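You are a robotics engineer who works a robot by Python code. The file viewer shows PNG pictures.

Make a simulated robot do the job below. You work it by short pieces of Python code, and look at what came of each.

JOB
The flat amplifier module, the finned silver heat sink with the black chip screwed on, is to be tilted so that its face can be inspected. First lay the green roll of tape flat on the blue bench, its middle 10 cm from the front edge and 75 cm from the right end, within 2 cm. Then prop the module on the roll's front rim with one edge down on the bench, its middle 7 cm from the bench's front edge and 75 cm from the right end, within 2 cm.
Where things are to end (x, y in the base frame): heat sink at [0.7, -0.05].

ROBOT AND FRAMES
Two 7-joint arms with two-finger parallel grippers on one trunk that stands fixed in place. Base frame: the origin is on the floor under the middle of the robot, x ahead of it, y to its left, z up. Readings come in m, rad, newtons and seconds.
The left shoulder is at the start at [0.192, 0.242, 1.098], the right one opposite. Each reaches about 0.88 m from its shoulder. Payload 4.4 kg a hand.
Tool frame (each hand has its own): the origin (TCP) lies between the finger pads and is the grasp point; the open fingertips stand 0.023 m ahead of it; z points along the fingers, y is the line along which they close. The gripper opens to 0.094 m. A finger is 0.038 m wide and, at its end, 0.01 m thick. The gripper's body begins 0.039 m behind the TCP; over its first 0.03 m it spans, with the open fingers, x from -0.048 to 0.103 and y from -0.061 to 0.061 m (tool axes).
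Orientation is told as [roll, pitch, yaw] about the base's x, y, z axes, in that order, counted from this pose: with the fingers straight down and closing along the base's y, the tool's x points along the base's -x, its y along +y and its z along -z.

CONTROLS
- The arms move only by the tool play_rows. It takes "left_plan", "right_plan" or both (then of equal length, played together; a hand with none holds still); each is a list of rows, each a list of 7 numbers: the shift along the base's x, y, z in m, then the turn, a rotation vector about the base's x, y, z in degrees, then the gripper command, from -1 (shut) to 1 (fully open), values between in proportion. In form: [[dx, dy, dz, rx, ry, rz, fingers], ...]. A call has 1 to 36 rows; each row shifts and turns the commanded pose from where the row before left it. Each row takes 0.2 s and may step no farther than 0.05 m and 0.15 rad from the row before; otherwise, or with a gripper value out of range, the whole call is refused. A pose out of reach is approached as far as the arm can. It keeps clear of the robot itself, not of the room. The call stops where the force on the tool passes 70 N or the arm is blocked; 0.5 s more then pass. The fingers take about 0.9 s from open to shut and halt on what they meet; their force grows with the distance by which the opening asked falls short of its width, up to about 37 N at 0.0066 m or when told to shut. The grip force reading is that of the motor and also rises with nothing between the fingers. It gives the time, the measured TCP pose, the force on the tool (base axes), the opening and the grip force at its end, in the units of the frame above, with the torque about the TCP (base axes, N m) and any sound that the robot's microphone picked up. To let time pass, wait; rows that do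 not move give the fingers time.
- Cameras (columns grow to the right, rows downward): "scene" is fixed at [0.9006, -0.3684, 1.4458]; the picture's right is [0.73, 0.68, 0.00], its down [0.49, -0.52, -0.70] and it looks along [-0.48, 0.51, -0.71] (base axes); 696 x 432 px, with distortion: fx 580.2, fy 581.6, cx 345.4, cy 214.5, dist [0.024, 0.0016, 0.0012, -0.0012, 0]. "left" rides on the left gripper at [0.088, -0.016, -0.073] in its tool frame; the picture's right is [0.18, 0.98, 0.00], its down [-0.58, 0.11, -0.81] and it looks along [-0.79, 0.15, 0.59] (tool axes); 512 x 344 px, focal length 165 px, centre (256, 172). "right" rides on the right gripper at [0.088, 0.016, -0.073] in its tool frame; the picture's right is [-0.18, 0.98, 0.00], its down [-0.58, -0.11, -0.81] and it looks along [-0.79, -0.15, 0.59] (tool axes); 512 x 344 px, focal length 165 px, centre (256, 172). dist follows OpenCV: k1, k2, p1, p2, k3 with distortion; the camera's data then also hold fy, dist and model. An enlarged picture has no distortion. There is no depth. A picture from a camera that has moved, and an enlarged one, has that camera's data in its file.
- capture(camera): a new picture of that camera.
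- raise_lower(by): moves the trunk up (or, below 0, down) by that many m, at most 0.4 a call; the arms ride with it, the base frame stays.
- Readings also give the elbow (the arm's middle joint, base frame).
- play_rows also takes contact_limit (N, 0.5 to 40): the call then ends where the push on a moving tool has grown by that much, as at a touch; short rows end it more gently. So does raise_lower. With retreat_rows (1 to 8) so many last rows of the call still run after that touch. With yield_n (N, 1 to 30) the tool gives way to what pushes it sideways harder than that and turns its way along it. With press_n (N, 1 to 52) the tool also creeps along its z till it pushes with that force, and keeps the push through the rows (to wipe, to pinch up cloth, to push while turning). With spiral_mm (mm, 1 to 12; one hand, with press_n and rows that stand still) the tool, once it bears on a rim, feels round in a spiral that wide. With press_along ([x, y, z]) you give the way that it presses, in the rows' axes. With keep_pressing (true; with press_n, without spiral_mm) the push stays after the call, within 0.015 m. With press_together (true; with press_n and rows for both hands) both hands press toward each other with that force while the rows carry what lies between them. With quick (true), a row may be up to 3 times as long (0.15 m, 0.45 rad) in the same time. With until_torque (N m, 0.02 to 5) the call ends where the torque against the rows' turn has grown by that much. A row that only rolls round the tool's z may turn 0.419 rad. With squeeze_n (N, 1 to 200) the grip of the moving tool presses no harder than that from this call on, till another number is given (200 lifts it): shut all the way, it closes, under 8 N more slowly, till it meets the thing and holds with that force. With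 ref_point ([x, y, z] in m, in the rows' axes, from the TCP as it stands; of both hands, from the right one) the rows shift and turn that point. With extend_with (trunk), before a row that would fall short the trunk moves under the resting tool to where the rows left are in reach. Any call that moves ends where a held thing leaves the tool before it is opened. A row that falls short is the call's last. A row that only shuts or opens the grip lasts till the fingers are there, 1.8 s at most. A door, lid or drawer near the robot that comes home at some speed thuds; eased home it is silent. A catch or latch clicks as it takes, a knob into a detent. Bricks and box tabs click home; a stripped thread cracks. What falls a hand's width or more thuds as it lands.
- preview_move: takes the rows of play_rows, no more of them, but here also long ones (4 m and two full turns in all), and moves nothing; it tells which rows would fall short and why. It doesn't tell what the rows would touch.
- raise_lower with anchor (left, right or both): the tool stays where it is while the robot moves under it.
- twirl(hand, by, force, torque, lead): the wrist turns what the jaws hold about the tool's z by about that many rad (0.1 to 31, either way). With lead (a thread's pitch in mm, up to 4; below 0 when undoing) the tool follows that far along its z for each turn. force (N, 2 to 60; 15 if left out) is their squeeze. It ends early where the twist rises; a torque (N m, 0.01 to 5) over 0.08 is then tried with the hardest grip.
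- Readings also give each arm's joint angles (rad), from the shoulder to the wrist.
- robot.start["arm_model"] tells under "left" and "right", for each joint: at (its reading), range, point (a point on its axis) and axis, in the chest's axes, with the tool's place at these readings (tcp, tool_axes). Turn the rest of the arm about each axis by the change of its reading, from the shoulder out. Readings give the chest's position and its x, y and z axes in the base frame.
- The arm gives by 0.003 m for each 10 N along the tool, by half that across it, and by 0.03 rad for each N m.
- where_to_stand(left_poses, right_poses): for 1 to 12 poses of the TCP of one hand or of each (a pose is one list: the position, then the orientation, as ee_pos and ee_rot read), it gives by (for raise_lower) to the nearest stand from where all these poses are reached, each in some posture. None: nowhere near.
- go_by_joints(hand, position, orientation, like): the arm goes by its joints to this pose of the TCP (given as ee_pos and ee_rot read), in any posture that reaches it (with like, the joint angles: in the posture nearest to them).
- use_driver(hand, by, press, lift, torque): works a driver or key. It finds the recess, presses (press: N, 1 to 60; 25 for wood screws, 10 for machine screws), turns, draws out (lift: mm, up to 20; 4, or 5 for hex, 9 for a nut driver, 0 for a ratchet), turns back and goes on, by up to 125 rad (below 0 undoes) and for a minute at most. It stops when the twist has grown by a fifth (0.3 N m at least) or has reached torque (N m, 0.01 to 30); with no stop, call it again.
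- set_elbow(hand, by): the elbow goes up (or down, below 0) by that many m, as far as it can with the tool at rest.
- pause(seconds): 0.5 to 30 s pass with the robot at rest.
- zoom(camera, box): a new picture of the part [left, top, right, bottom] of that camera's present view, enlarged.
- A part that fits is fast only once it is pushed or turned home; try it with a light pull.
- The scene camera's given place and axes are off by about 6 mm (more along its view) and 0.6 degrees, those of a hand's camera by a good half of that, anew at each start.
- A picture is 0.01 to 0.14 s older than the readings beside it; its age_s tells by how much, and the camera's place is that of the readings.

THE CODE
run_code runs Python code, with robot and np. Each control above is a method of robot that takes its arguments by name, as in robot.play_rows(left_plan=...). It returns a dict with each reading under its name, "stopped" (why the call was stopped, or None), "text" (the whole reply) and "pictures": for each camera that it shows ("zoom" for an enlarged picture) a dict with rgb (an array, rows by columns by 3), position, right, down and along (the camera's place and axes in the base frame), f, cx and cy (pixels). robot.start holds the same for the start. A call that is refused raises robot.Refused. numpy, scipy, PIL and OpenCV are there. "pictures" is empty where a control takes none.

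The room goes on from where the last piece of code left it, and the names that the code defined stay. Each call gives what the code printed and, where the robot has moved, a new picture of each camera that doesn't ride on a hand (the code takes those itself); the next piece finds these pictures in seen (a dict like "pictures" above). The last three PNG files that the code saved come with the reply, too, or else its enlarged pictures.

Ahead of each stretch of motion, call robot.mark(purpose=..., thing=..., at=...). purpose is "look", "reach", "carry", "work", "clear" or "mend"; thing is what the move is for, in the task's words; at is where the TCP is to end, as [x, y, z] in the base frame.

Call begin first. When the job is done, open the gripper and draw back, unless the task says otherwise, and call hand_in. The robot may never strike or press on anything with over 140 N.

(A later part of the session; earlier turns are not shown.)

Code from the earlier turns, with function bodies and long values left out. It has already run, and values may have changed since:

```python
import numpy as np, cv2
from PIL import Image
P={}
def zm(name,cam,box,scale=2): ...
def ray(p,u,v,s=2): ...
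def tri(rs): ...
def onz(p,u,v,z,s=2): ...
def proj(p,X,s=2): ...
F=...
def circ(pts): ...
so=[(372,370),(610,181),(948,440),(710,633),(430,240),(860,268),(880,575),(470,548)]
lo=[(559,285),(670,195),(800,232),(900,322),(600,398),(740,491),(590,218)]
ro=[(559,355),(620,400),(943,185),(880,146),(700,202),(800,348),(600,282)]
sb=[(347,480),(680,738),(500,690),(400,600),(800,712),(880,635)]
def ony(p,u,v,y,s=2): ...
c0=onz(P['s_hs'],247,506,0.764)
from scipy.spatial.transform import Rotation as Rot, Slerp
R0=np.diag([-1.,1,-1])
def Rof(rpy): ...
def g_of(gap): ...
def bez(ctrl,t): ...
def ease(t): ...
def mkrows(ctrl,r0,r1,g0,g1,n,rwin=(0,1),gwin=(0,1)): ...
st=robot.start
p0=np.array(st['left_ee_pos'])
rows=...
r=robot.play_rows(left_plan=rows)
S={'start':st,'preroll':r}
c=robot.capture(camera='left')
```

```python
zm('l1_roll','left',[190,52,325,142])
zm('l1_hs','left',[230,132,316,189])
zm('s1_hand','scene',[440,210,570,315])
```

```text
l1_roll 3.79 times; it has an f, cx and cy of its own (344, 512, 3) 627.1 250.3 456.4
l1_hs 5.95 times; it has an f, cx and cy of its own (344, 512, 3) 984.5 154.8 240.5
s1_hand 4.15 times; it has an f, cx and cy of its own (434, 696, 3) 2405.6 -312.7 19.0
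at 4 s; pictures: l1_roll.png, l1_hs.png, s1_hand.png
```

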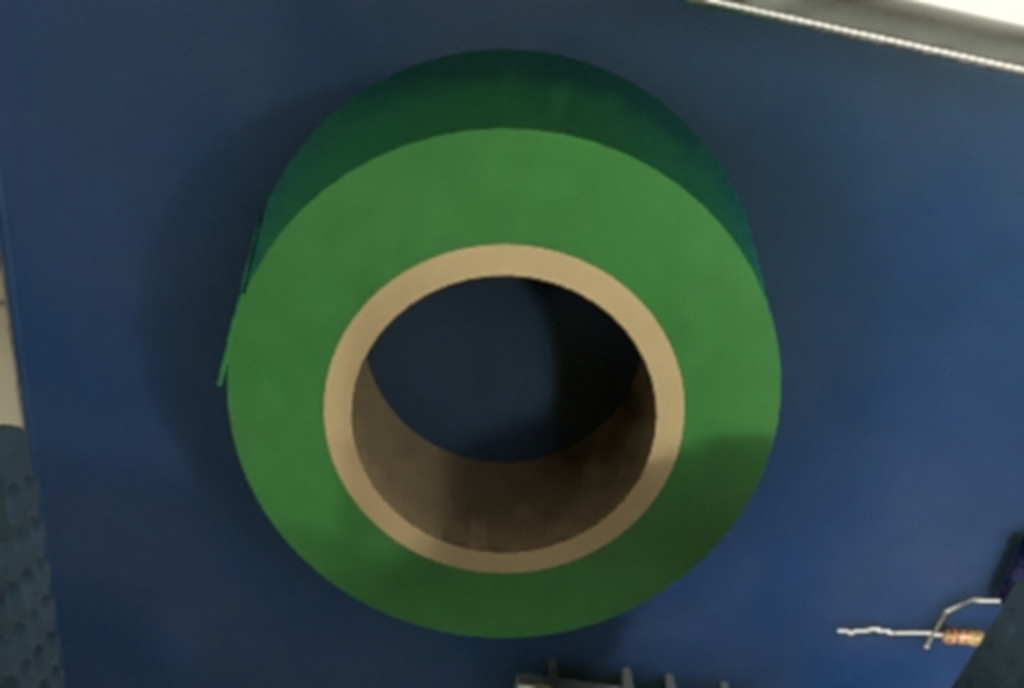

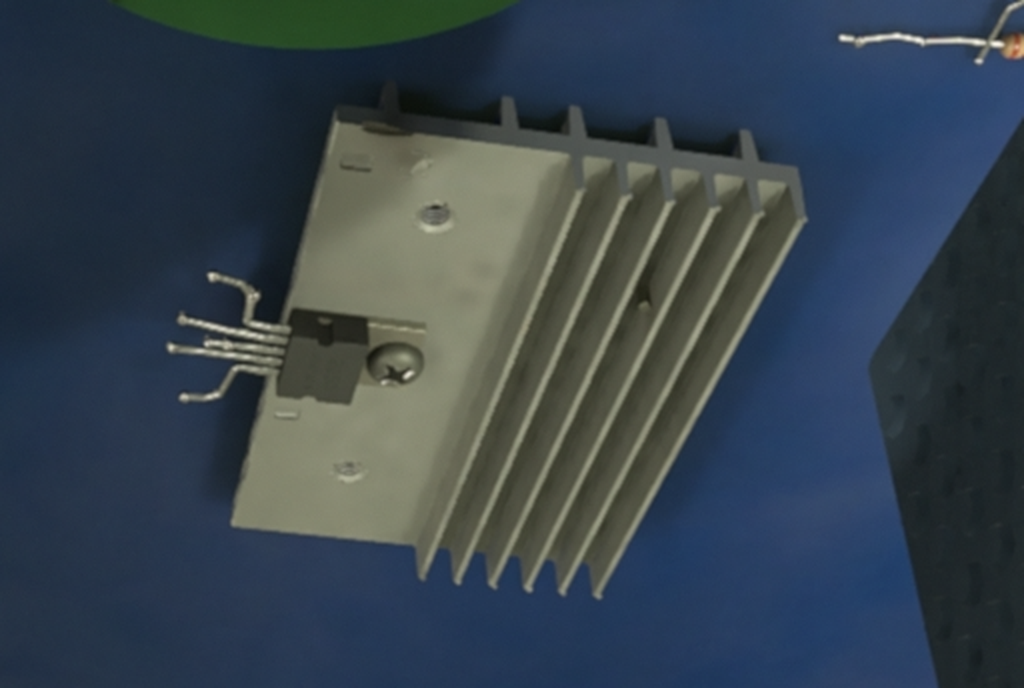

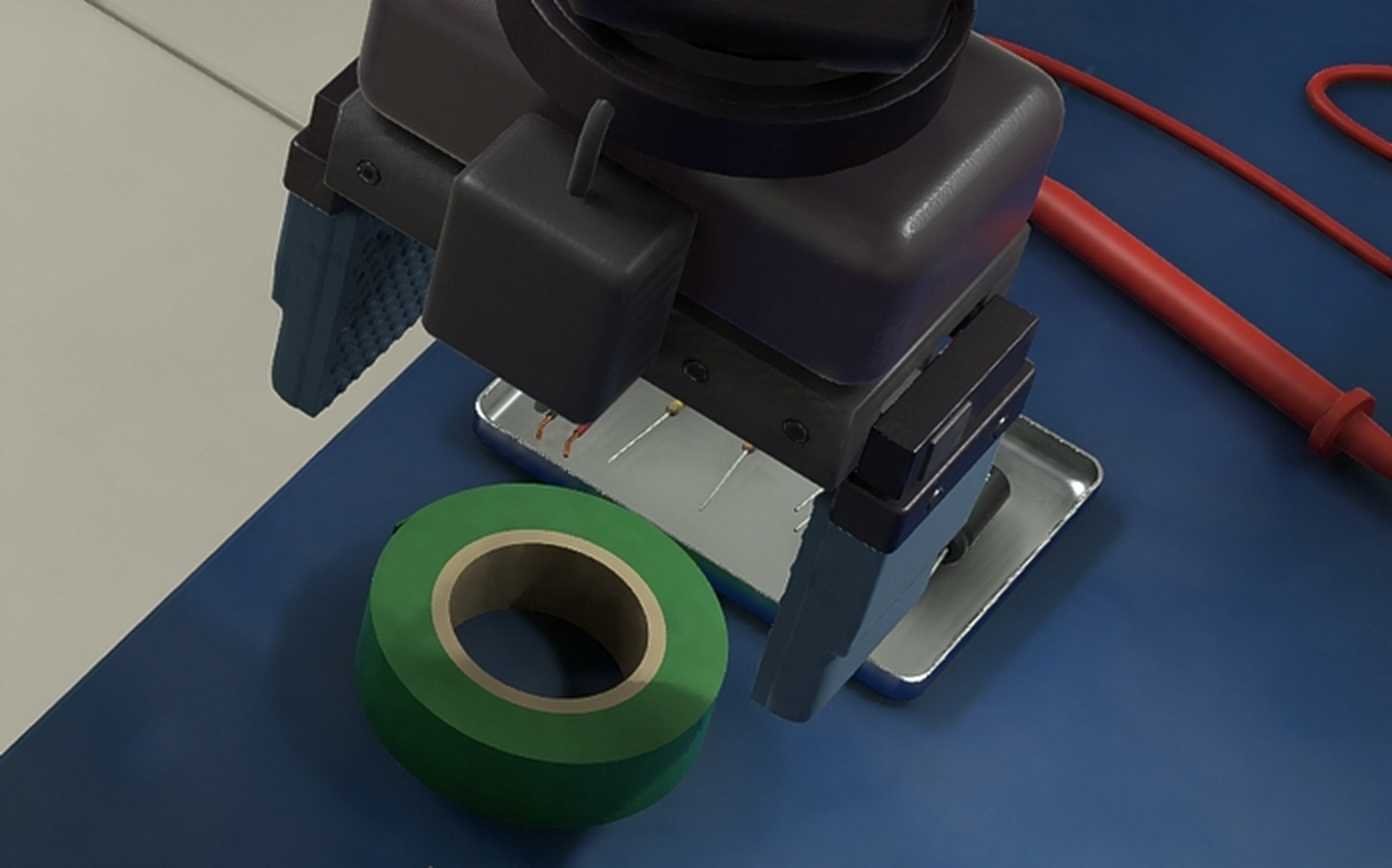

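```python
zm('l1_f1','left',[140,95,226,200])
zm('l1_f2','left',[290,115,376,215])
zm('r1_hand','right',[390,80,512,190])
```

```text
l1_f1 3.28 times; it has an f, cx and cy of its own (344, 512, 3) 541.8 495.2 252.3
l1_f2 3.44 times; it has an f, cx and cy of its own (344, 512, 3) 568.8 -8.9 196.1
r1_hand 3.13 times; it has an f, cx and cy of its own (344, 512, 3) 517.1 -288.6 287.7
at 4 s; pictures: l1_f1.png, l1_f2.png, r1_hand.png
```

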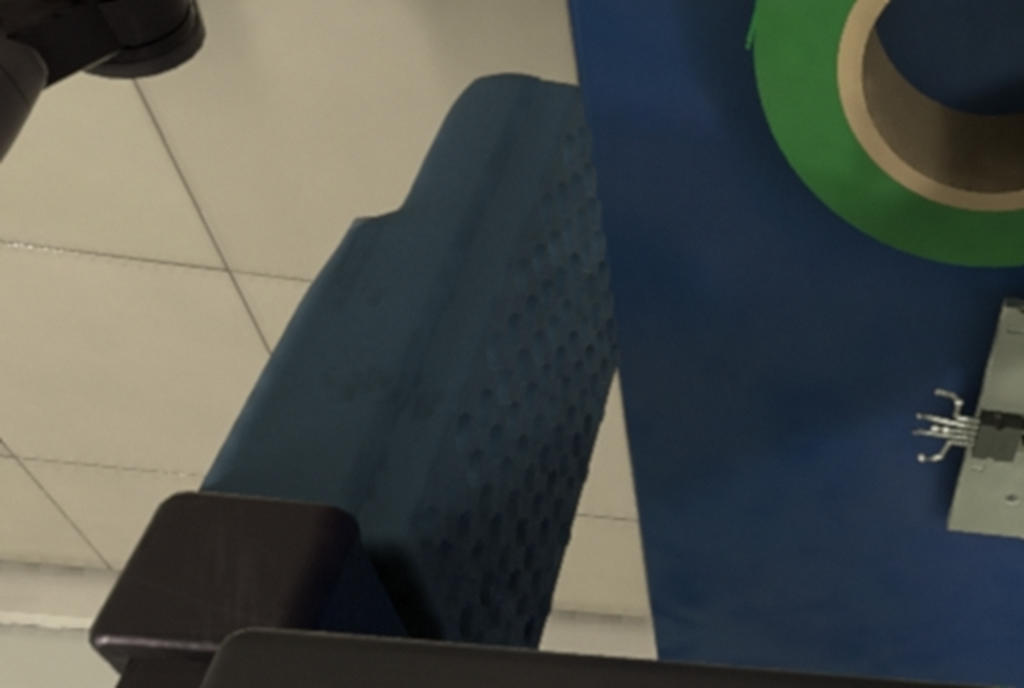

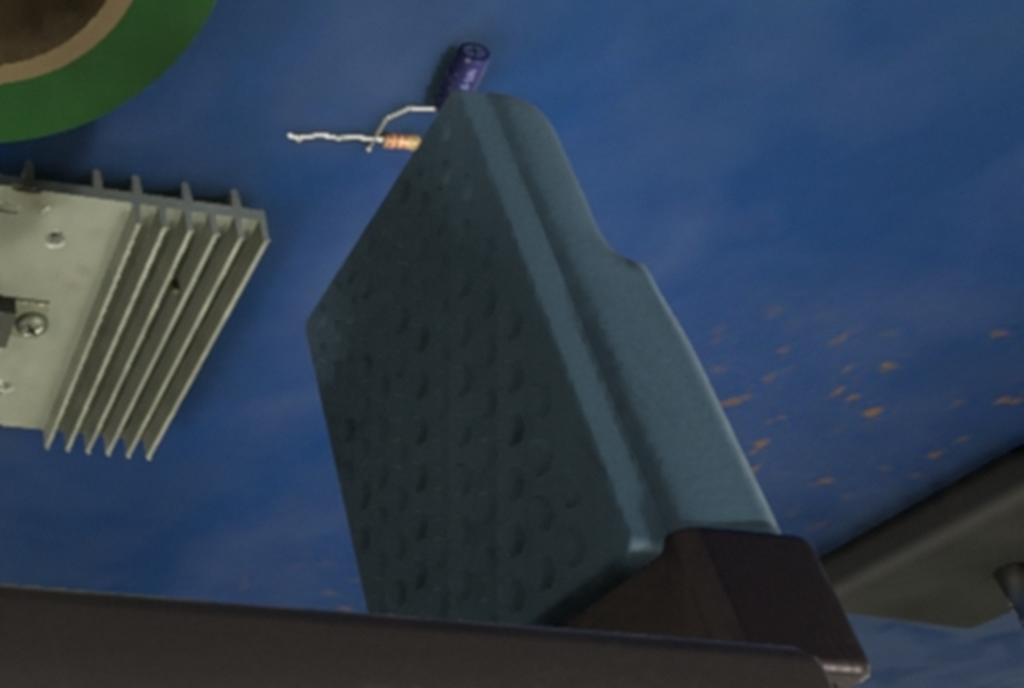

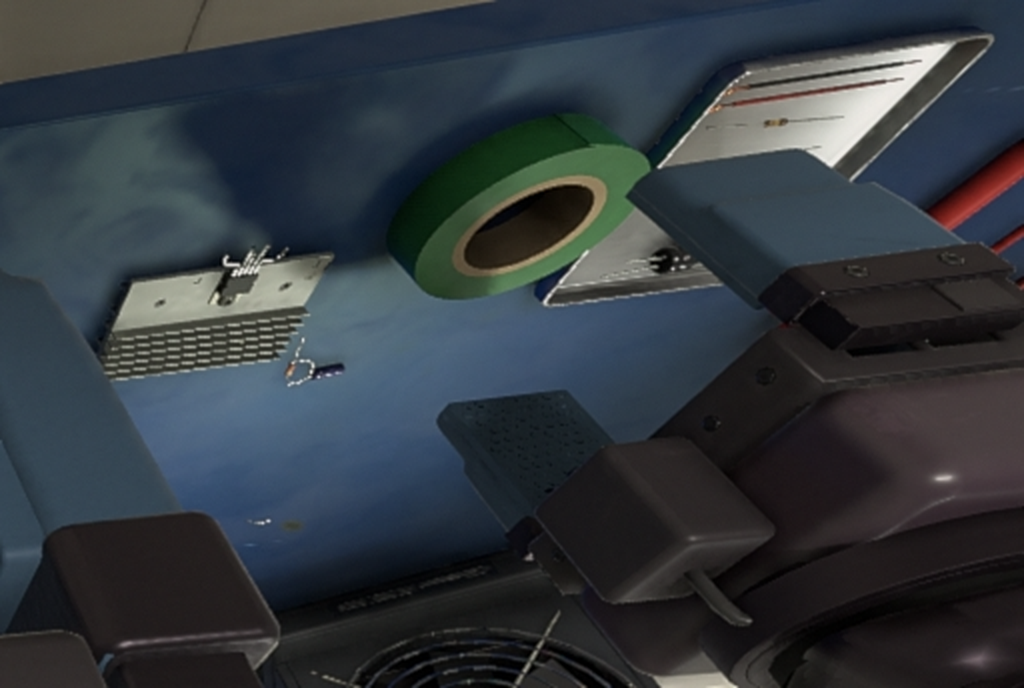

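```python
from scipy.optimize import least_squares
camof=lambda n: {'s':0,'l':1,'r':2}[n[0]]
def corr(p,e):
    M=np.c_[p['right'],p['down'],p['along']]
    u,_,vt=np.linalg.svd(M); M=u@vt
    M2=M@Rot.from_rotvec(e[3:]).as_matrix()
    q={k:p[k] for k in p}; q['position']=p['position']+M@e[:3]; q['right'],q['down'],q['along']=M2.T
    return q
OBS=[]
for k,v in F.items():
    for n,uv in zip(['s_hs','l_hs','r_hs'],v):
        if (k,n)!=('fr','r_hs'): OBS.append((k,n,uv))
OBS+=[('nl','l1_hs',(334,121)),('nr','l1_hs',(231,525)),('hl','l1_hs',(435,216)),('hr','l1_hs',(348,471)),('fl','l1_hs',(804,220)),('fr','l1_hs',(598,597)),('screw','l1_hs',(394,373)),
 ('w','l1_hs',(840,38)),('w','s_hs',(1018,320)),('w','l_hs',(680,540)),('w','r_hs',(377,460))]
TIP=[('preroll',(-1,1),'l1_f2',(307,320)),('preroll',(-1,1),'s1_hand',(751,696)),('preroll',(-1,1),'r1_hand',(449,405)),('preroll',(1,1),'l1_f2',(452,95)),('preroll',(1,1),'r1_hand',(567,391)),
('preroll',(-1,-1),'l1_f1',(620,355)),('preroll',(-1,-1),'s1_hand',(318,413)),('preroll',(1,-1),'l1_f1',(581,88))]
TOP={'s_roll':so,'l_hs':lo,'r_hs':ro,'l1_roll':[(505,128),(781,385),(505,638),(228,395),(300,210),(712,212),(310,565),(700,565)]}
BOT={'s_roll':sb,'l1_roll':[(505,49),(400,72),(610,72)]}
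EDGE={'s_roll':[(0,402),(420,0)],'r_hs':[(0,103),(640,0)],'l_hs':[(890,0),(1023,23)],'r_corner':[(186,319),(1020,182)],'l_corner':[(1009,391),(0,210)],'l1_f1':[(568,0),(659,655)],'s_tgt':[(0,823),(862,0)]}
def Rtool(s,h='left'): return Rof(s[h+'_ee_rot']).as_matrix()@R0
def poseid(n): return n.split('_')[0]
def solveBA():
    names=sorted({o[0] for o in OBS}); poses=sorted({poseid(o[1]) for o in OBS if o[1][0]=='l'})
    X0=[tri([ray(P[n],*uv) for kk,n,uv in OBS if kk==k])[0] for k in names]
    x0=np.r_[np.zeros(18),0.691,0.147,0.776,0.031,0.757,0.63,0.016,0.0,np.zeros(6*len(poses)),np.ravel(X0)]
    o=26+6*len(poses)
    def res(x):
        E=x[:18].reshape(3,6); rx,ry,zt,rr,zb,xe,w,dg=x[18:26]; D=x[26:o].reshape(-1,6); X=dict(zip(names,x[o:].reshape(-1,3)))
        cache={}
        def C(n,dp=True):
            if (n,dp) not in cache:
                e=E[camof(n)].copy()
                if dp and poseid(n) in poses: e=e+D[poses.index(poseid(n))]
                cache[n,dp]=corr(P[n],e)
            return cache[n,dp]
        out=[E[0]/np.r_[.004,.004,.007,.007,.007,.007],E[1]/np.r_[.002,.002,.004,.004,.004,.004],E[2]/np.r_[.002,.002,.004,.004,.004,.004],(D/np.r_[[.0004]*3,[.0015]*3]).ravel(),[dg/0.001]]
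        for k,n,uv in OBS: out.append((proj(C(n),X[k])-uv)/2)
        for s,(a,b),n,uv in TIP:
            s=S[s]; Xt=np.array(s['left_ee_pos'])+Rtool(s)@np.array([a*w,b*(s['left_finger_gap']/2+dg),0.023])
            out.append((proj(C(n,False),Xt)-uv)/6)
        for DD,z in [(TOP,zt),(BOT,zb)]:
            for n,pts in DD.items():
                for uv in pts:
                    q=onz(C(n),*uv,z); out.append([(np.hypot(q[0]-rx,q[1]-ry)-rr)/0.0004])
        for n,pts in EDGE.items():
            for uv in pts: out.append([(onz(C(n),*uv,zb-0.001)[0]-xe)/0.0008])
        return np.concatenate(out)
    sol=least_squares(res,x0,x_scale=0.001,loss='soft_l1'); x=sol.x
    sd=np.sqrt(np.diag(np.linalg.inv(sol.jac.T@sol.jac)))
    print('cost',sol.cost,len(sol.fun)); print(x[:18].reshape(3,6)); print('rx,ry,zt,rr,zb,xe,w,dg',x[18:26],sd[18:26]); print(x[26:o].reshape(-1,6))
    X=dict(zip(names,x[o:].reshape(-1,3)))
    for k in names: print(k,X[k])
    return x[:18].reshape(3,6),X,x[18:26]
E,X,G=solveBA()
print(onz(corr(P['r_corner'],E[2]),186,319,G[4]),onz(corr(P['l_corner'],E[1]),1009,391,G[4]))
```

```text
cost 23.624162096553043 162
[[-0.0041 -0.0011 -0.0101  0.0033 -0.0027 -0.0012]
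 [ 0.0006  0.0003  0.0071 -0.0003 -0.0058  0.0064]
 [ 0.0005  0.0017 -0.0011 -0.0008  0.0025 -0.001 ]]
rx,ry,zt,rr,zb,xe,w,dg [0.6905 0.1495 0.7775 0.0312 0.7589 0.6308 0.0181 0.0009] [0.0004 0.0005 0.0007 0.0002 0.0008 0.0006 0.0004 0.0004]
[[-0.0002  0.     -0.     -0.     -0.0015  0.0005]
 [ 0.     -0.0002 -0.      0.0003  0.0003  0.    ]]
fl [0.7491 0.0998 0.7702]
fr [0.749  0.0304 0.7705]
hl [0.7143 0.0885 0.7651]
hr [0.7139 0.0443 0.7654]
nl [0.7018 0.0998 0.765 ]
nr [0.7018 0.0304 0.7651]
screw [0.7146 0.0673 0.7688]
w [0.7491 0.1135 0.759 ]
[ 0.6303 -0.8017  0.7589] [0.6293 0.9995 0.7589]
at 4 s; pictures: none, as the robot has not moved
```

```python
cmd=np.array([0.691,0.147,0.84]); rot=[0,0,-np.pi/2]
pm=np.array(r['left_ee_pos'])
tg=np.array([0.6905,0.1495,0.7865])
rows=mkrows([pm,[tg[0],tg[1],0.815],tg],rot,rot,g_of(0.086),g_of(0.086),6)+[[0,0,0,0,0,0,-1]]
r=robot.play_rows(left_plan=rows,squeeze_n=15); print(r['text']); S['griproll']=r
c=robot.capture(camera='left'); P['l2']=c['pictures']['left']
Image.fromarray(P['l2']['rgb']).resize((1024,688),Image.LANCZOS).save('l2.png')
zm('r2_hand','right',[390,80,490,150])
```

```text
max step 0.012833725592266428 0.0
time: 7.3
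left_ee_pos: [0.6899, 0.151, 0.7878]
left_ee_rot: [-0.003, 0.002, -1.577]
left_contact_force: [0.0, 0.7, -0.1]
left_ft_torque: [0.02, 0.0, -0.03]
left_finger_gap: 0.0615
left_grip_force: 13.1
left_joint angles: [1.429, 0.922, -1.044, 1.702, 1.229, -1.524, -0.524]
left_elbow: [0.4936, 0.4367, 0.9789]
right_ee_pos: [0.4909, -0.2057, 1.0133]
right_ee_rot: [-0.002, -0.002, 0.001]
right_contact_force: [-0.2, 0.4, 0.3]
right_ft_torque: [0.0, 0.01, 0.01]
right_finger_gap: 0.0942
right_grip_force: 0.2
right_joint angles: [1.424, 1.297, -0.557, 2.456, 1.754, -1.85, 1.485]
right_elbow: [0.4314, -0.5329, 1.0746]
left joints allow a turn about the tool's z of: [2.443, -3.84]
trunk travel left (down, up): [-0.115, 0.273]
chest position: [0.1536, 0.0002, 1.1079]
chest axes: [[0.88, 0.0, -0.475], [0.0, 1.0, 0.0], [0.475, 0.0, 0.88]]
r2_hand 4.91 times; it has an f, cx and cy of its own (344, 512, 3) 812.6 -648.2 452.1
at 7 s; pictures: scene, l2.png, r2_hand.png
```

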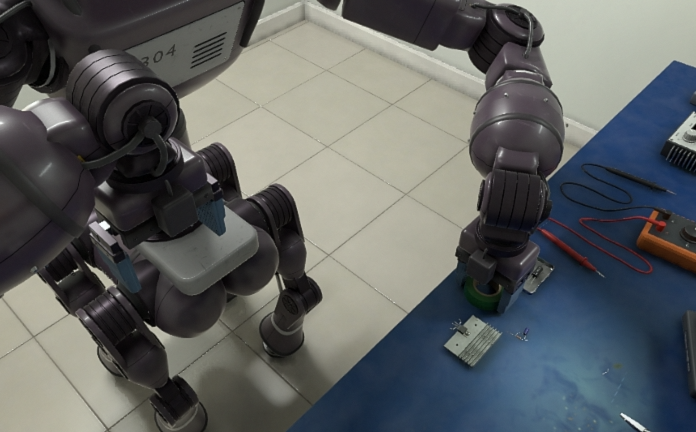

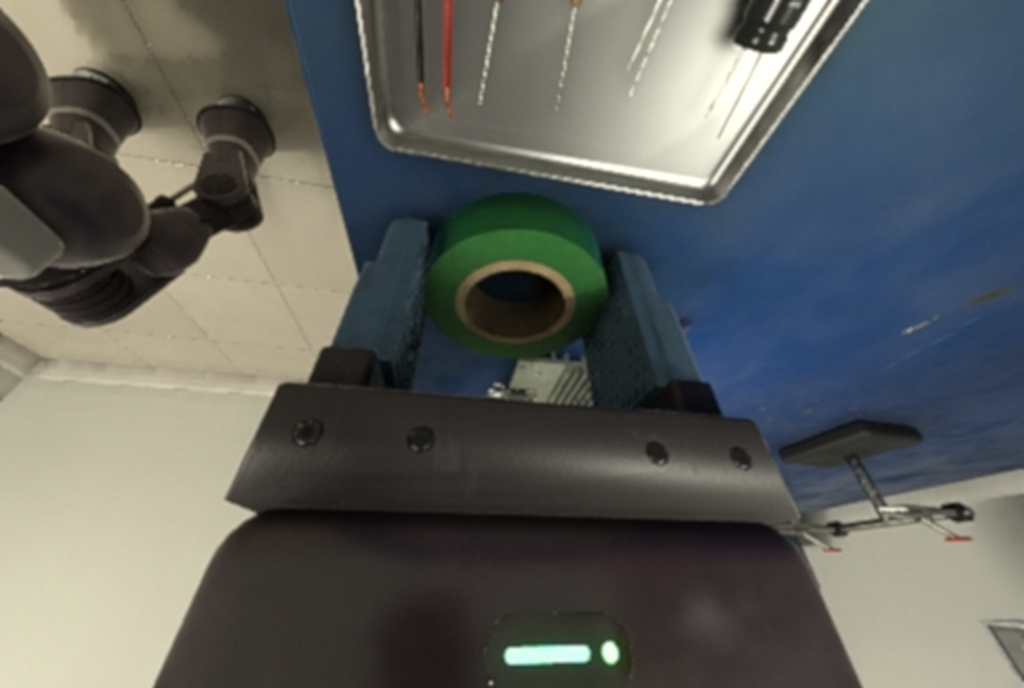

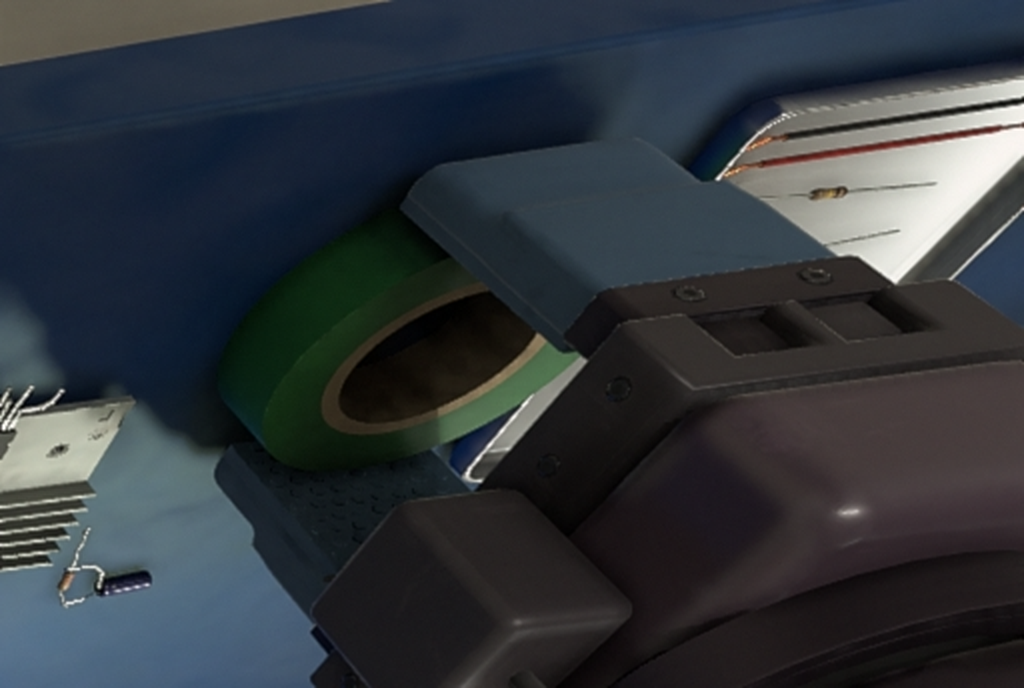

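```python
def C(n): return corr(P[n],E[camof(n)])
L={'A':[(439,176),(210,276),(354,282),(352,315)],'B':[(383,206),(181,318),(304,264),(319,312)],'C':[(390,240),(207,343),(290,276)],'D':[(353,230),(170,348),(270,256),(295,313)],'E':[(328,287),(182,398),(225,261),(250,326)],
'Aknee':[(438,237),(248,322),(326,301)],'Eknee':[(398,280),(236,369),(277,292)],'Eknee2':[(362,299),(216,396),(243,283)]}
org=np.array([0.7018,0.0651,G[4]])
for k,v in L.items():
    Xk,e=tri([ray(C(n),*uv) for n,uv in zip(['s_hs','l1_hs','l_hs','r_hs'],v)]); print(k,(Xk-org)*1000,np.array(e)*1000)
for n,uv in dict(pt=(334,121),pb=(337,106),f1=(391,82),f2=(507,97),f3=(574,106),f4=(660,118),f5=(745,130),prb=(797,168),t6=(804,220),t1=(580,188)).items():
    print(n,(ony(C('l1_hs'),*uv,0.0998)-org)*1000)
for n,uv in dict(pt=(247,506),pb=(248,520),f1=(279,571),f2=(370,637),f3=(422,676),f4=(491,725),f5=(561,778),prb=(606,783),t6=(611,743),t1=(433,615),t1b=(426,636)).items():
    print(n,(ony(C('s_hs'),*uv,0.0304)-org)*1000)
```

```text
A [-9.1293 13.8805  9.1341] [0.305  0.6153 0.6104 0.102 ]
B [-11.2471   6.4356   8.9243] [0.3674 0.5669 0.7164 0.076 ]
C [-8.0665  2.9806  8.947 ] [0.1703 0.5908 0.6099]
D [-11.8397   1.3358   8.9586] [0.2653 0.554  0.6326 0.0654]
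E [-9.4951 -6.8952  8.9342] [0.1995 0.6574 0.6119 0.335 ]
Aknee [-4.2031  7.1255  8.9663] [0.2785 0.522  0.6676]
Eknee [-4.2972 -0.773   8.953 ] [0.1791 0.6195 0.6268]
Eknee2 [-5.6436 -5.6582  9.2456] [0.2645 0.6132 0.6629]
pt [-0.2526 34.7     6.7979]
pb [ 0.0571 34.7     4.6281]
f1 [ 5.5624 34.7     0.0952]
f2 [17.4902 34.7    -0.0786]
f3 [24.4755 34.7    -0.1305]
f4 [33.541 34.7   -0.131]
f5 [42.614  34.7    -0.1105]
prb [47.5261 34.7     4.4686]
t6 [47.1403 34.7    11.7993]
t1 [24.15  34.7   11.505]
pt [  0.2792 -34.7      6.4229]
pb [  0.7536 -34.7      4.1205]
f1 [  5.6902 -34.7     -0.7832]
f2 [ 17.9039 -34.7     -0.5649]
f3 [ 24.8367 -34.7     -0.6637]
f4 [ 33.8655 -34.7     -0.3212]
f5 [ 43.0187 -34.7     -0.5395]
prb [ 47.938  -34.7      4.2499]
t6 [ 47.2175 -34.7     11.5798]
t1 [ 24.3181 -34.7     11.1549]
t1b [ 24.1399 -34.7      6.7108]
at 7 s; pictures: none, as the robot has not moved
```

```python
pm=np.array(r['left_ee_pos']); tg=np.array([0.737,-0.049,0.7878])
robot.mark(purpose='carry',thing='green roll of tape',at=list(map(float,tg)))
up=np.array([0,0,1.])
rows=mkrows([pm,pm+0.065*up,tg+0.06*up,tg+0.006*up],rot,rot,-1,-1,14)
r=robot.play_rows(left_plan=rows); print(r['stopped'],r['left_ee_pos'],r['left_ee_rot'],r['left_contact_force'],r['left_finger_gap'])
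if r['stopped'] is None:
    dz=r['left_ee_pos'][2]-tg[2]+0.002
    r=robot.play_rows(left_plan=[[0,0,-dz/5,0,0,0,-1]]*5,contact_limit=3); print(r['text'])
S['setroll']=r
zm('s3','scene',[370,340,500,432])
zm('r3','right',[300,95,400,165])
```

```text
max step 0.03237223434082793 0.0
None [0.7364, -0.0503, 0.7939] [-0.003, 0.002, -1.577] [0.8, 0.6, -0.7] 0.0614
time: 12.3
left_ee_pos: [0.7368, -0.0493, 0.7871]
left_ee_rot: [-0.003, 0.002, -1.577]
left_contact_force: [-0.8, 0.6, 0.1]
left_ft_torque: [0.01, -0.03, 0.02]
left_finger_gap: 0.0614
left_grip_force: 12.9
left_joint angles: [1.651, 0.424, -1.115, 1.208, 1.176, -1.545, -0.487]
left_elbow: [0.5528, 0.24, 0.9703]
right_ee_pos: [0.4909, -0.2057, 1.0132]
right_ee_rot: [-0.002, -0.002, 0.001]
right_contact_force: [-0.6, -0.6, 0.0]
right_ft_torque: [-0.04, 0.01, -0.01]
right_finger_gap: 0.0942
right_grip_force: 0.0
right_joint angles: [1.424, 1.297, -0.557, 2.456, 1.754, -1.85, 1.485]
right_elbow: [0.4314, -0.5329, 1.0746]
left joints allow a turn about the tool's z of: [2.443, -4.014]
trunk travel left (down, up): [-0.116, 0.273]
chest position: [0.1535, 0.0002, 1.108]
chest axes: [[0.8802, 0.0, -0.4747], [0.0, 1.0, 0.0], [0.4747, 0.0, 0.8802]]
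stopped in row 5 (left hand): the force on the tool changed by as much as was asked; the commanded pose now lies on the row's line, as far along as the tool got
s3 4.76 times; it has an f, cx and cy of its own (434, 696, 3) 2761.1 -77.8 -593.8
r3 4.91 times; it has an f, cx and cy of its own (344, 512, 3) 812.6 -205.9 378.4
at 12 s; pictures: scene, s3.png, r3.png
```

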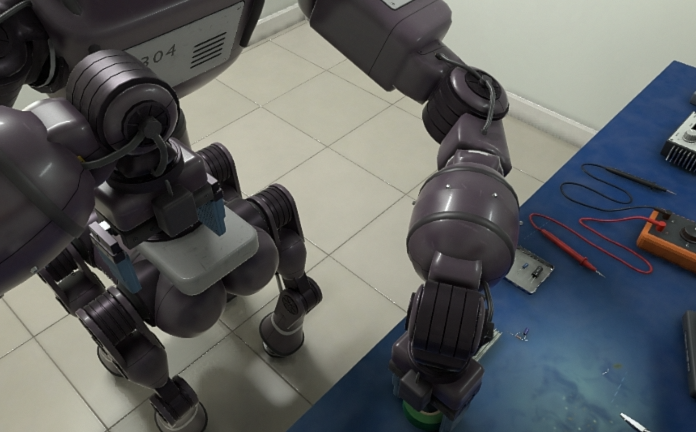

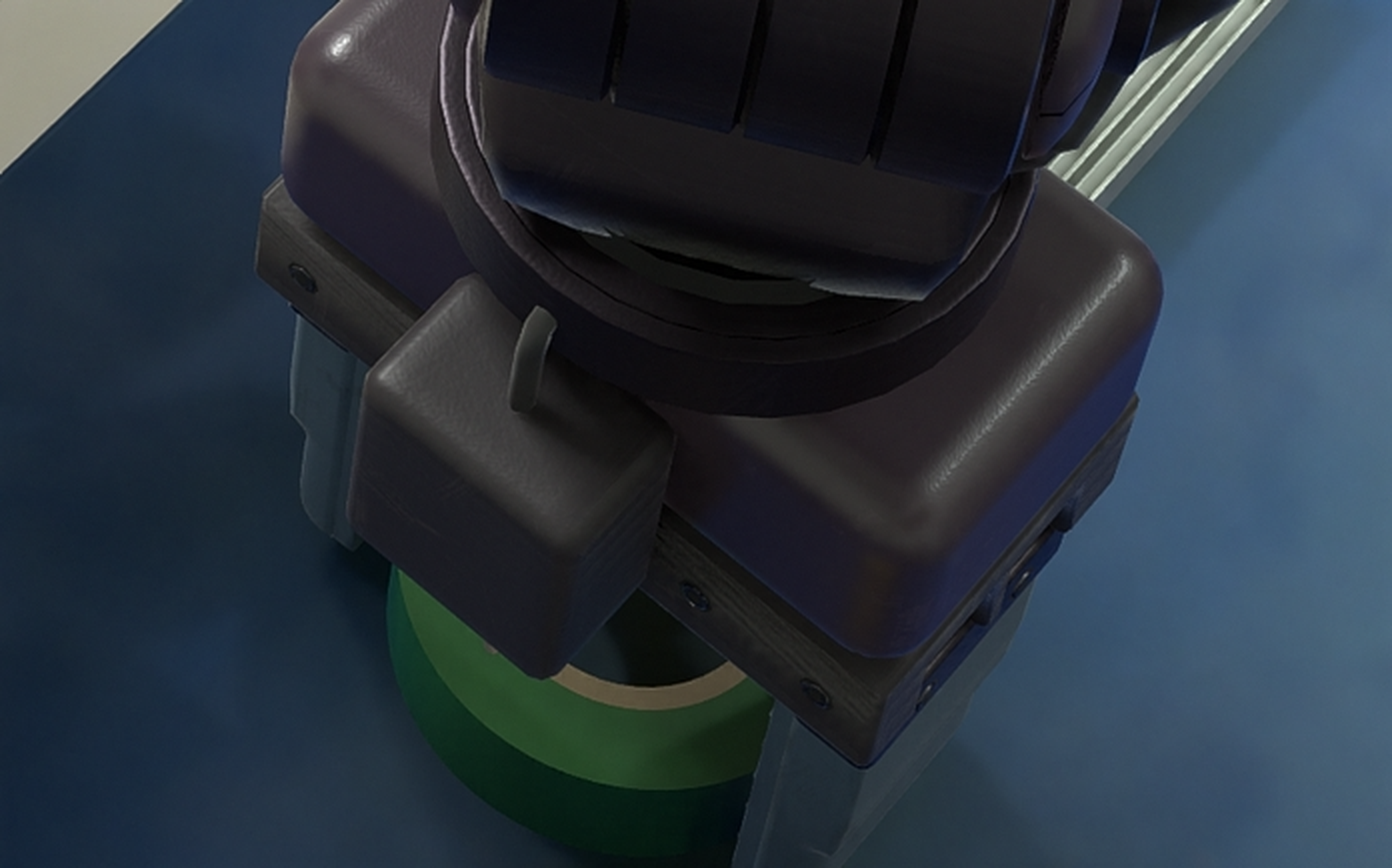

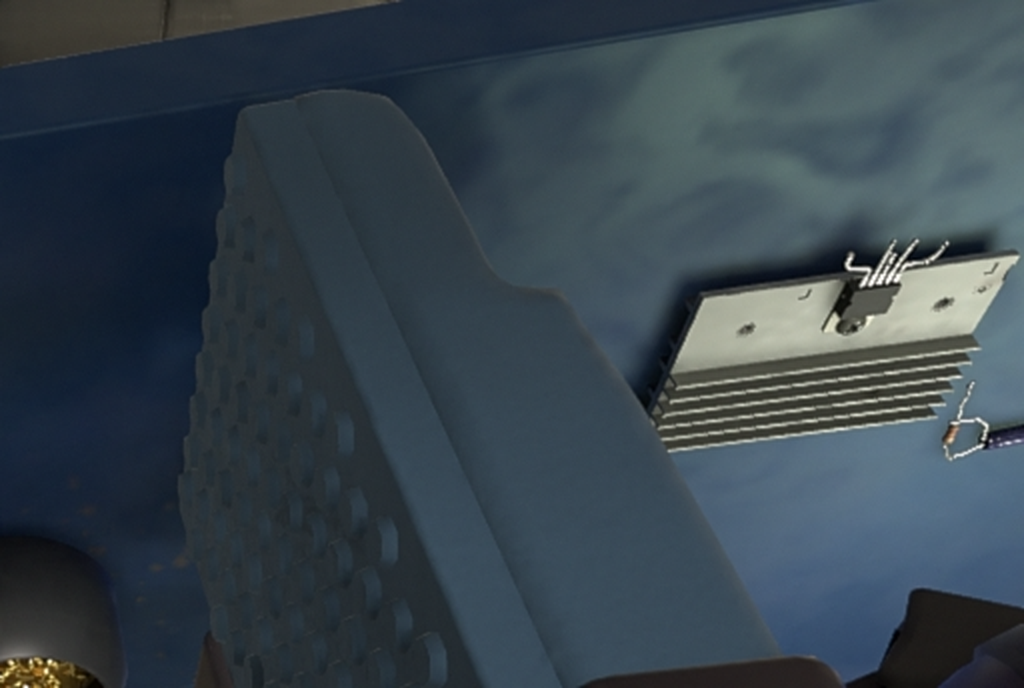

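```python
def mkrows2(ctrl,r0,r1,g0,g1,n,wins=((0,1),)*3,gwin=(0,1),ea=None):
    # roll, pitch, yaw each blended in its own window
    def trap(t,a=0.25):
        t=float(np.clip(t,0,1)); v=1/(1-a)
        return v*t*t/(2*a) if t<a else (1-v*(1-t)**2/(2*a) if t>1-a else v*(t-a/2))
    rows=[];pp=np.asarray(ctrl[0],float);Rp=Rof(r0);path=[]
    for i in range(1,n+1):
        t=i/n; p=bez(ctrl,trap(t,0.15) if ea is None else ea(t))
        rp=[r0[k]+(r1[k]-r0[k])*trap((t-wins[k][0])/(wins[k][1]-wins[k][0]),0.15) for k in range(3)]
        R=Rof(rp); g=g0+(g1-g0)*float(np.clip((t-gwin[0])/(gwin[1]-gwin[0]),0,1))
        rows.append([*map(float,p-pp),*map(float,(R*Rp.inv()).as_rotvec(degrees=True)),g]); pp=p;Rp=R; path.append(np.r_[p,np.degrees(rp)])
    a=np.array(rows); print('max step',np.linalg.norm(a[:,:3],axis=1).max(),np.radians(np.linalg.norm(a[:,3:6],axis=1).max()))
    return rows,np.array(path)
pm=np.array(r['left_ee_pos']); gm=np.array([0.7228,0.0651,0.784]); go=g_of(0.083)
pre=gm+0.04*up
rowsA,pathA=mkrows2([pm,pm+0.085*up,pre+0.035*up,pre],[0,0,-np.pi/2],[0,0,-np.pi],go,go,15,wins=((0,1),(0,1),(0.15,1)))
print(pathA)
fin=np.array([0.686,-0.0508,0.795])
rowsB,pathB=mkrows2([gm,gm+0.08*up,fin+0.07*up,fin+0.01*up],[0,0,-np.pi],[0,-np.radians(31),0],-1,-1,30,wins=((0,1),(0.4,1),(0.08,0.95)))
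print(robot.preview_move(left_plan=rowsA+[[0,0,-0.04,0,0,0,go]])['text'])
print(robot.preview_move(left_plan=[[0,0,0.05,0,0,0,go],[*(pre-pm-0.05*up),0,0,-90,go],[0,0,-0.04,0,0,0,go]]+rowsB)['text'])
```

```text
max step 0.015861164526219274 0.14494083753586173
[[   0.7368   -0.0492    0.7915    0.        0.      -90.    ]
 [   0.7366   -0.0477    0.8035    0.        0.      -90.    ]
 [   0.736    -0.0426    0.8185    0.        0.      -91.2212]
 [   0.735    -0.0345    0.8305    0.        0.      -96.649 ]
 [   0.7337   -0.024     0.8396    0.        0.     -104.8962]
 [   0.7322   -0.0119    0.8458    0.        0.     -113.2007]
 [   0.7306    0.0012    0.8496    0.        0.     -121.5052]
 [   0.729     0.0146    0.851     0.        0.     -129.8097]
 [   0.7274    0.0277    0.8503    0.        0.     -138.1142]
 [   0.7259    0.0398    0.8477    0.        0.     -146.4187]
 [   0.7246    0.0503    0.8435    0.        0.     -154.7232]
 [   0.7236    0.0584    0.8378    0.        0.     -163.0277]
 [   0.723     0.0635    0.831     0.        0.     -171.3322]
 [   0.7228    0.065     0.8258    0.        0.     -177.8289]
 [   0.7228    0.0651    0.824     0.        0.     -180.    ]]
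max step 0.007889148425380455 0.1459503793853469
every row is in reach
every row is in reach
at 12 s; pictures: scene
```

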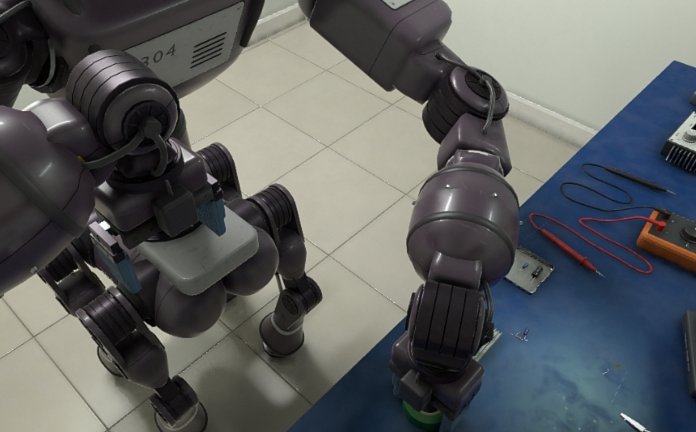

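```python
robot.mark(purpose='clear',thing='green roll of tape',at=list(map(float,pm)))
r=robot.play_rows(left_plan=[[0,0,0,0,0,0,go]]); print(r['stopped'],r['left_ee_pos'],r['left_finger_gap'])
assert r['left_finger_gap']>0.075
robot.mark(purpose='reach',thing='amplifier module (heat sink)',at=list(map(float,gm)))
r=robot.play_rows(left_plan=rowsA); print(r['text']); S['premod']=r
c=robot.capture(camera='left'); P['l4']=c['pictures']['left']
Image.fromarray(P['l4']['rgb']).resize((1024,688),Image.LANCZOS).save('l4.png')
uv=proj(C('l4'),[[0.7256,0.065,0.765],[0.737,-0.05,0.77]],1); print(uv)
u,v=uv[0]; zm('l4_hs','left',[int(u-60),int(v-40),int(u+60),int(v+40)])
u,v=uv[1]; zm('l4_roll','left',[int(u-66),int(v-44),int(u+66),int(v+44)])
```

```text
None [0.7368, -0.0492, 0.7871] 0.0831
time: 16.5
left_ee_pos: [0.7224, 0.0646, 0.8247]
left_ee_rot: [0.002, 0.002, 3.136]
left_contact_force: [0.9, -0.5, 0.4]
left_ft_torque: [-0.02, -0.01, 0.0]
left_finger_gap: 0.0831
left_grip_force: 0.0
left_joint angles: [1.642, 0.759, -1.166, 1.534, 1.314, -1.518, -2.033]
left_elbow: [0.5407, 0.363, 1.011]
right_ee_pos: [0.4909, -0.2058, 1.0133]
right_ee_rot: [-0.002, -0.002, 0.001]
right_contact_force: [0.4, 0.3, 0.0]
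right_ft_torque: [0.03, -0.04, 0.0]
right_finger_gap: 0.0942
right_grip_force: 0.1
right_joint angles: [1.424, 1.297, -0.557, 2.456, 1.754, -1.85, 1.485]
right_elbow: [0.4314, -0.5329, 1.0746]
left joints allow a turn about the tool's z of: [0.873, -5.236]
trunk travel left (down, up): [-0.116, 0.273]
chest position: [0.1534, 0.0001, 1.1081]
chest axes: [[0.8803, 0.0001, -0.4744], [0.0, 1.0, 0.0001], [0.4744, -0.0001, 0.8803]]
[[255.2461 106.6512]
 [388.1654 118.3919]]
l4_hs 4.27 times; it has an f, cx and cy of its own (344, 512, 3) 705.5 260.3 453.6
l4_roll 3.88 times; it has an f, cx and cy of its own (344, 512, 3) 641.4 -256.0 381.5
at 17 s; pictures: scene, l4.png, l4_hs.png, l4_roll.png
```

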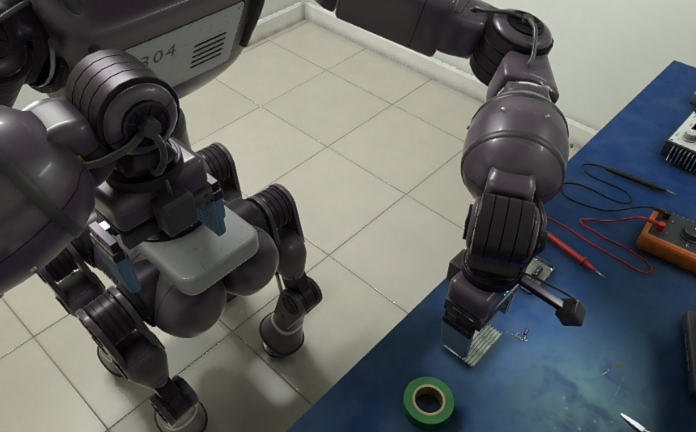

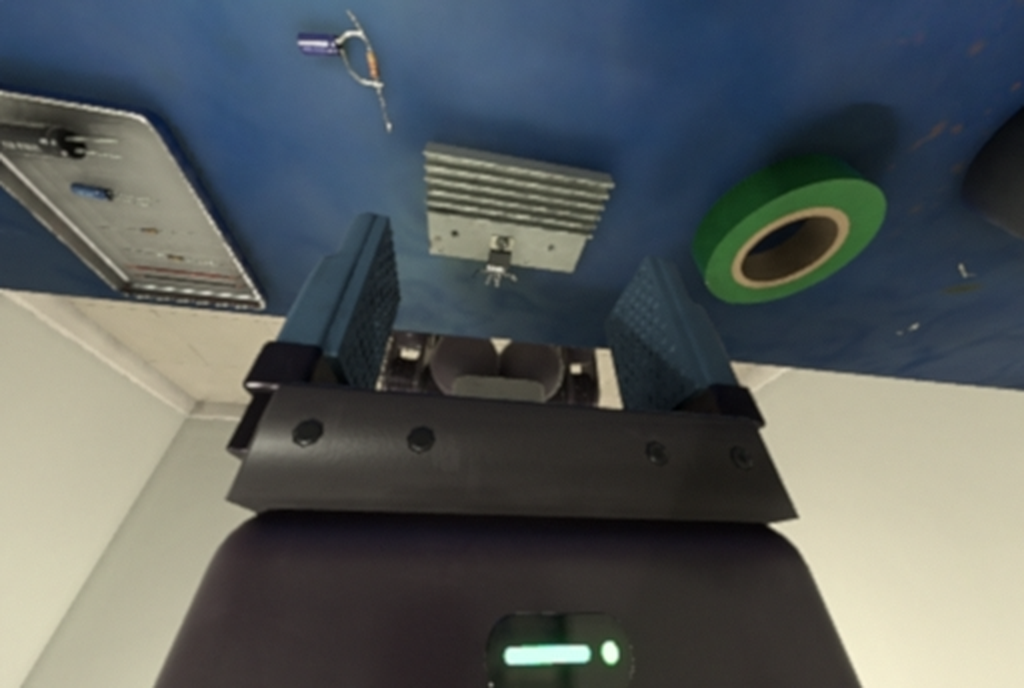

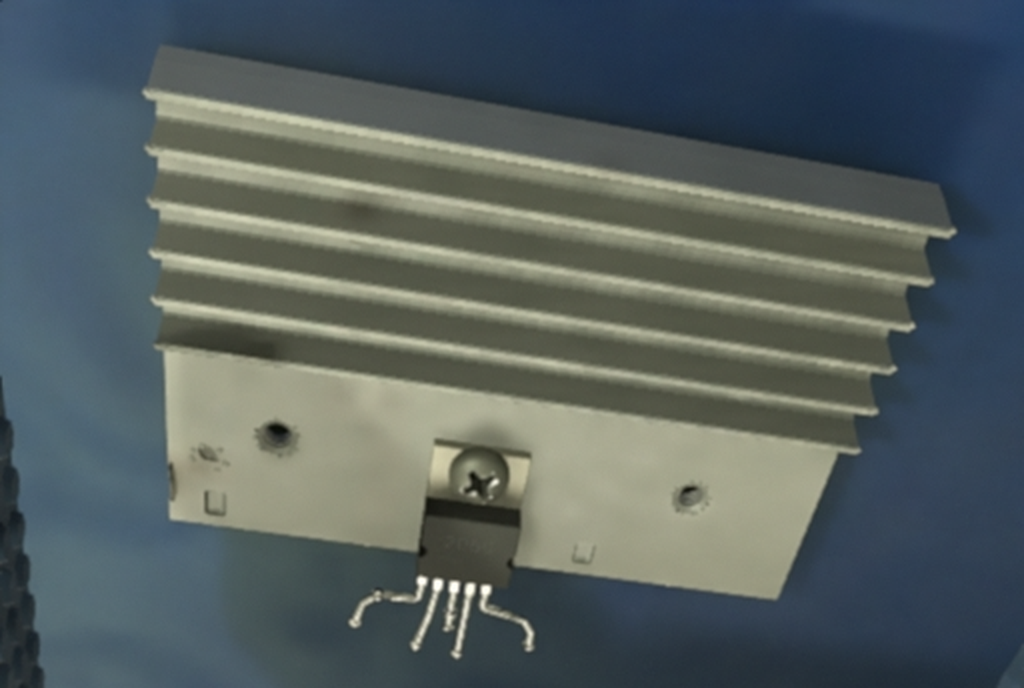

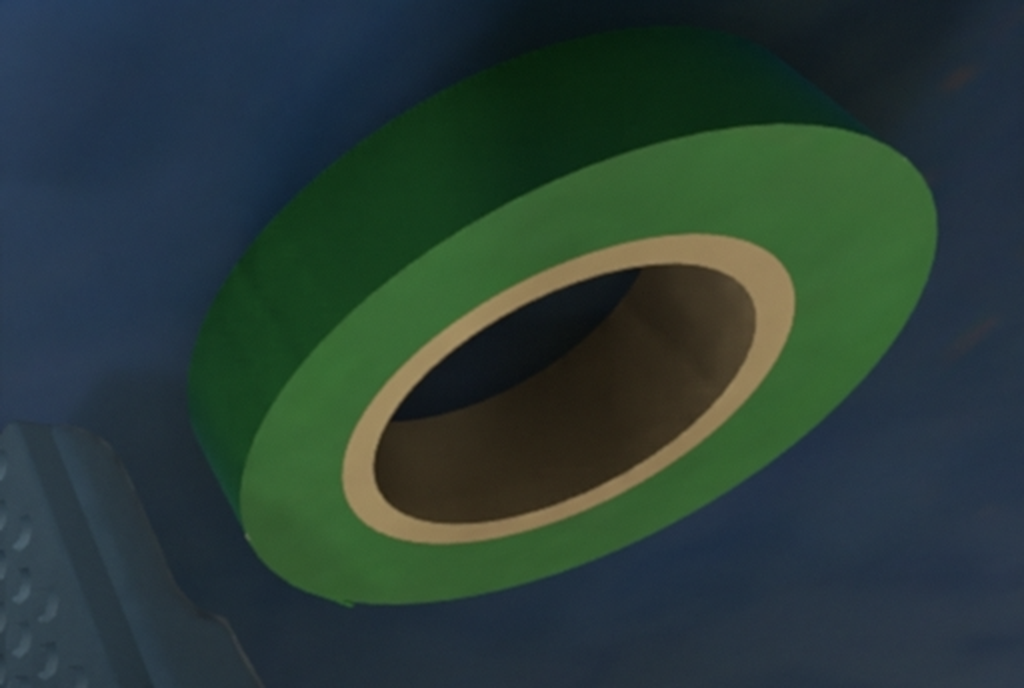

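```python
OBS+=[('nl','l4_hs',(170,519)),('nr','l4_hs',(778,599)),('hl','l4_hs',(277,436)),('hr','l4_hs',(689,497)),('fl','l4_hs',(143,92)),('fr','l4_hs',(956,231)),('screw','l4_hs',(479,484))]
EDGE['l4']=[(0,290),(270,314),(740,362),(1020,388)]
E,X,G=solveBA()
ro4=[(241,505),(385,604),(937,225),(790,124),(560,180),(360,305),(620,550),(850,385)]
print(circ(np.array([onz(C('l4_roll'),*uv,G[2]) for uv in ro4])))
zm('s4_roll','scene',[380,367,480,432])
```

```text
cost 36.48117997945353 186
[[-0.005  -0.0015 -0.0076  0.003  -0.0015 -0.0017]
 [ 0.0003 -0.0001  0.0062 -0.0033 -0.0058  0.008 ]
 [ 0.0009  0.0018 -0.0012 -0.001   0.0028 -0.0009]]
rx,ry,zt,rr,zb,xe,w,dg [0.69   0.1495 0.7782 0.0311 0.7593 0.6307 0.0182 0.001 ] [0.0004 0.0004 0.0007 0.0001 0.0008 0.0005 0.0005 0.0005]
[[-0.0001 -0.     -0.0001  0.0006 -0.0013 -0.0006]
 [-0.0002  0.      0.0004 -0.0002  0.0002 -0.0001]
 [-0.0002 -0.0007 -0.0005 -0.0001 -0.0008  0.0017]]
fl [0.7484 0.0998 0.7712]
fr [0.7484 0.0303 0.7716]
hl [0.7137 0.0885 0.766 ]
hr [0.7134 0.0444 0.7663]
nl [0.7012 0.0998 0.7659]
nr [0.7012 0.0305 0.7661]
screw [0.714  0.0674 0.7697]
w [0.7485 0.1135 0.7599]
(array([ 0.7355, -0.0521]), np.float64(0.03113231850324145), np.float64(0.0003000278090949135))
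s4_roll 6.75 times; it has an f, cx and cy of its own (434, 696, 3) 3914.8 -221.7 -1023.2
at 17 s; pictures: s4_roll.png
```

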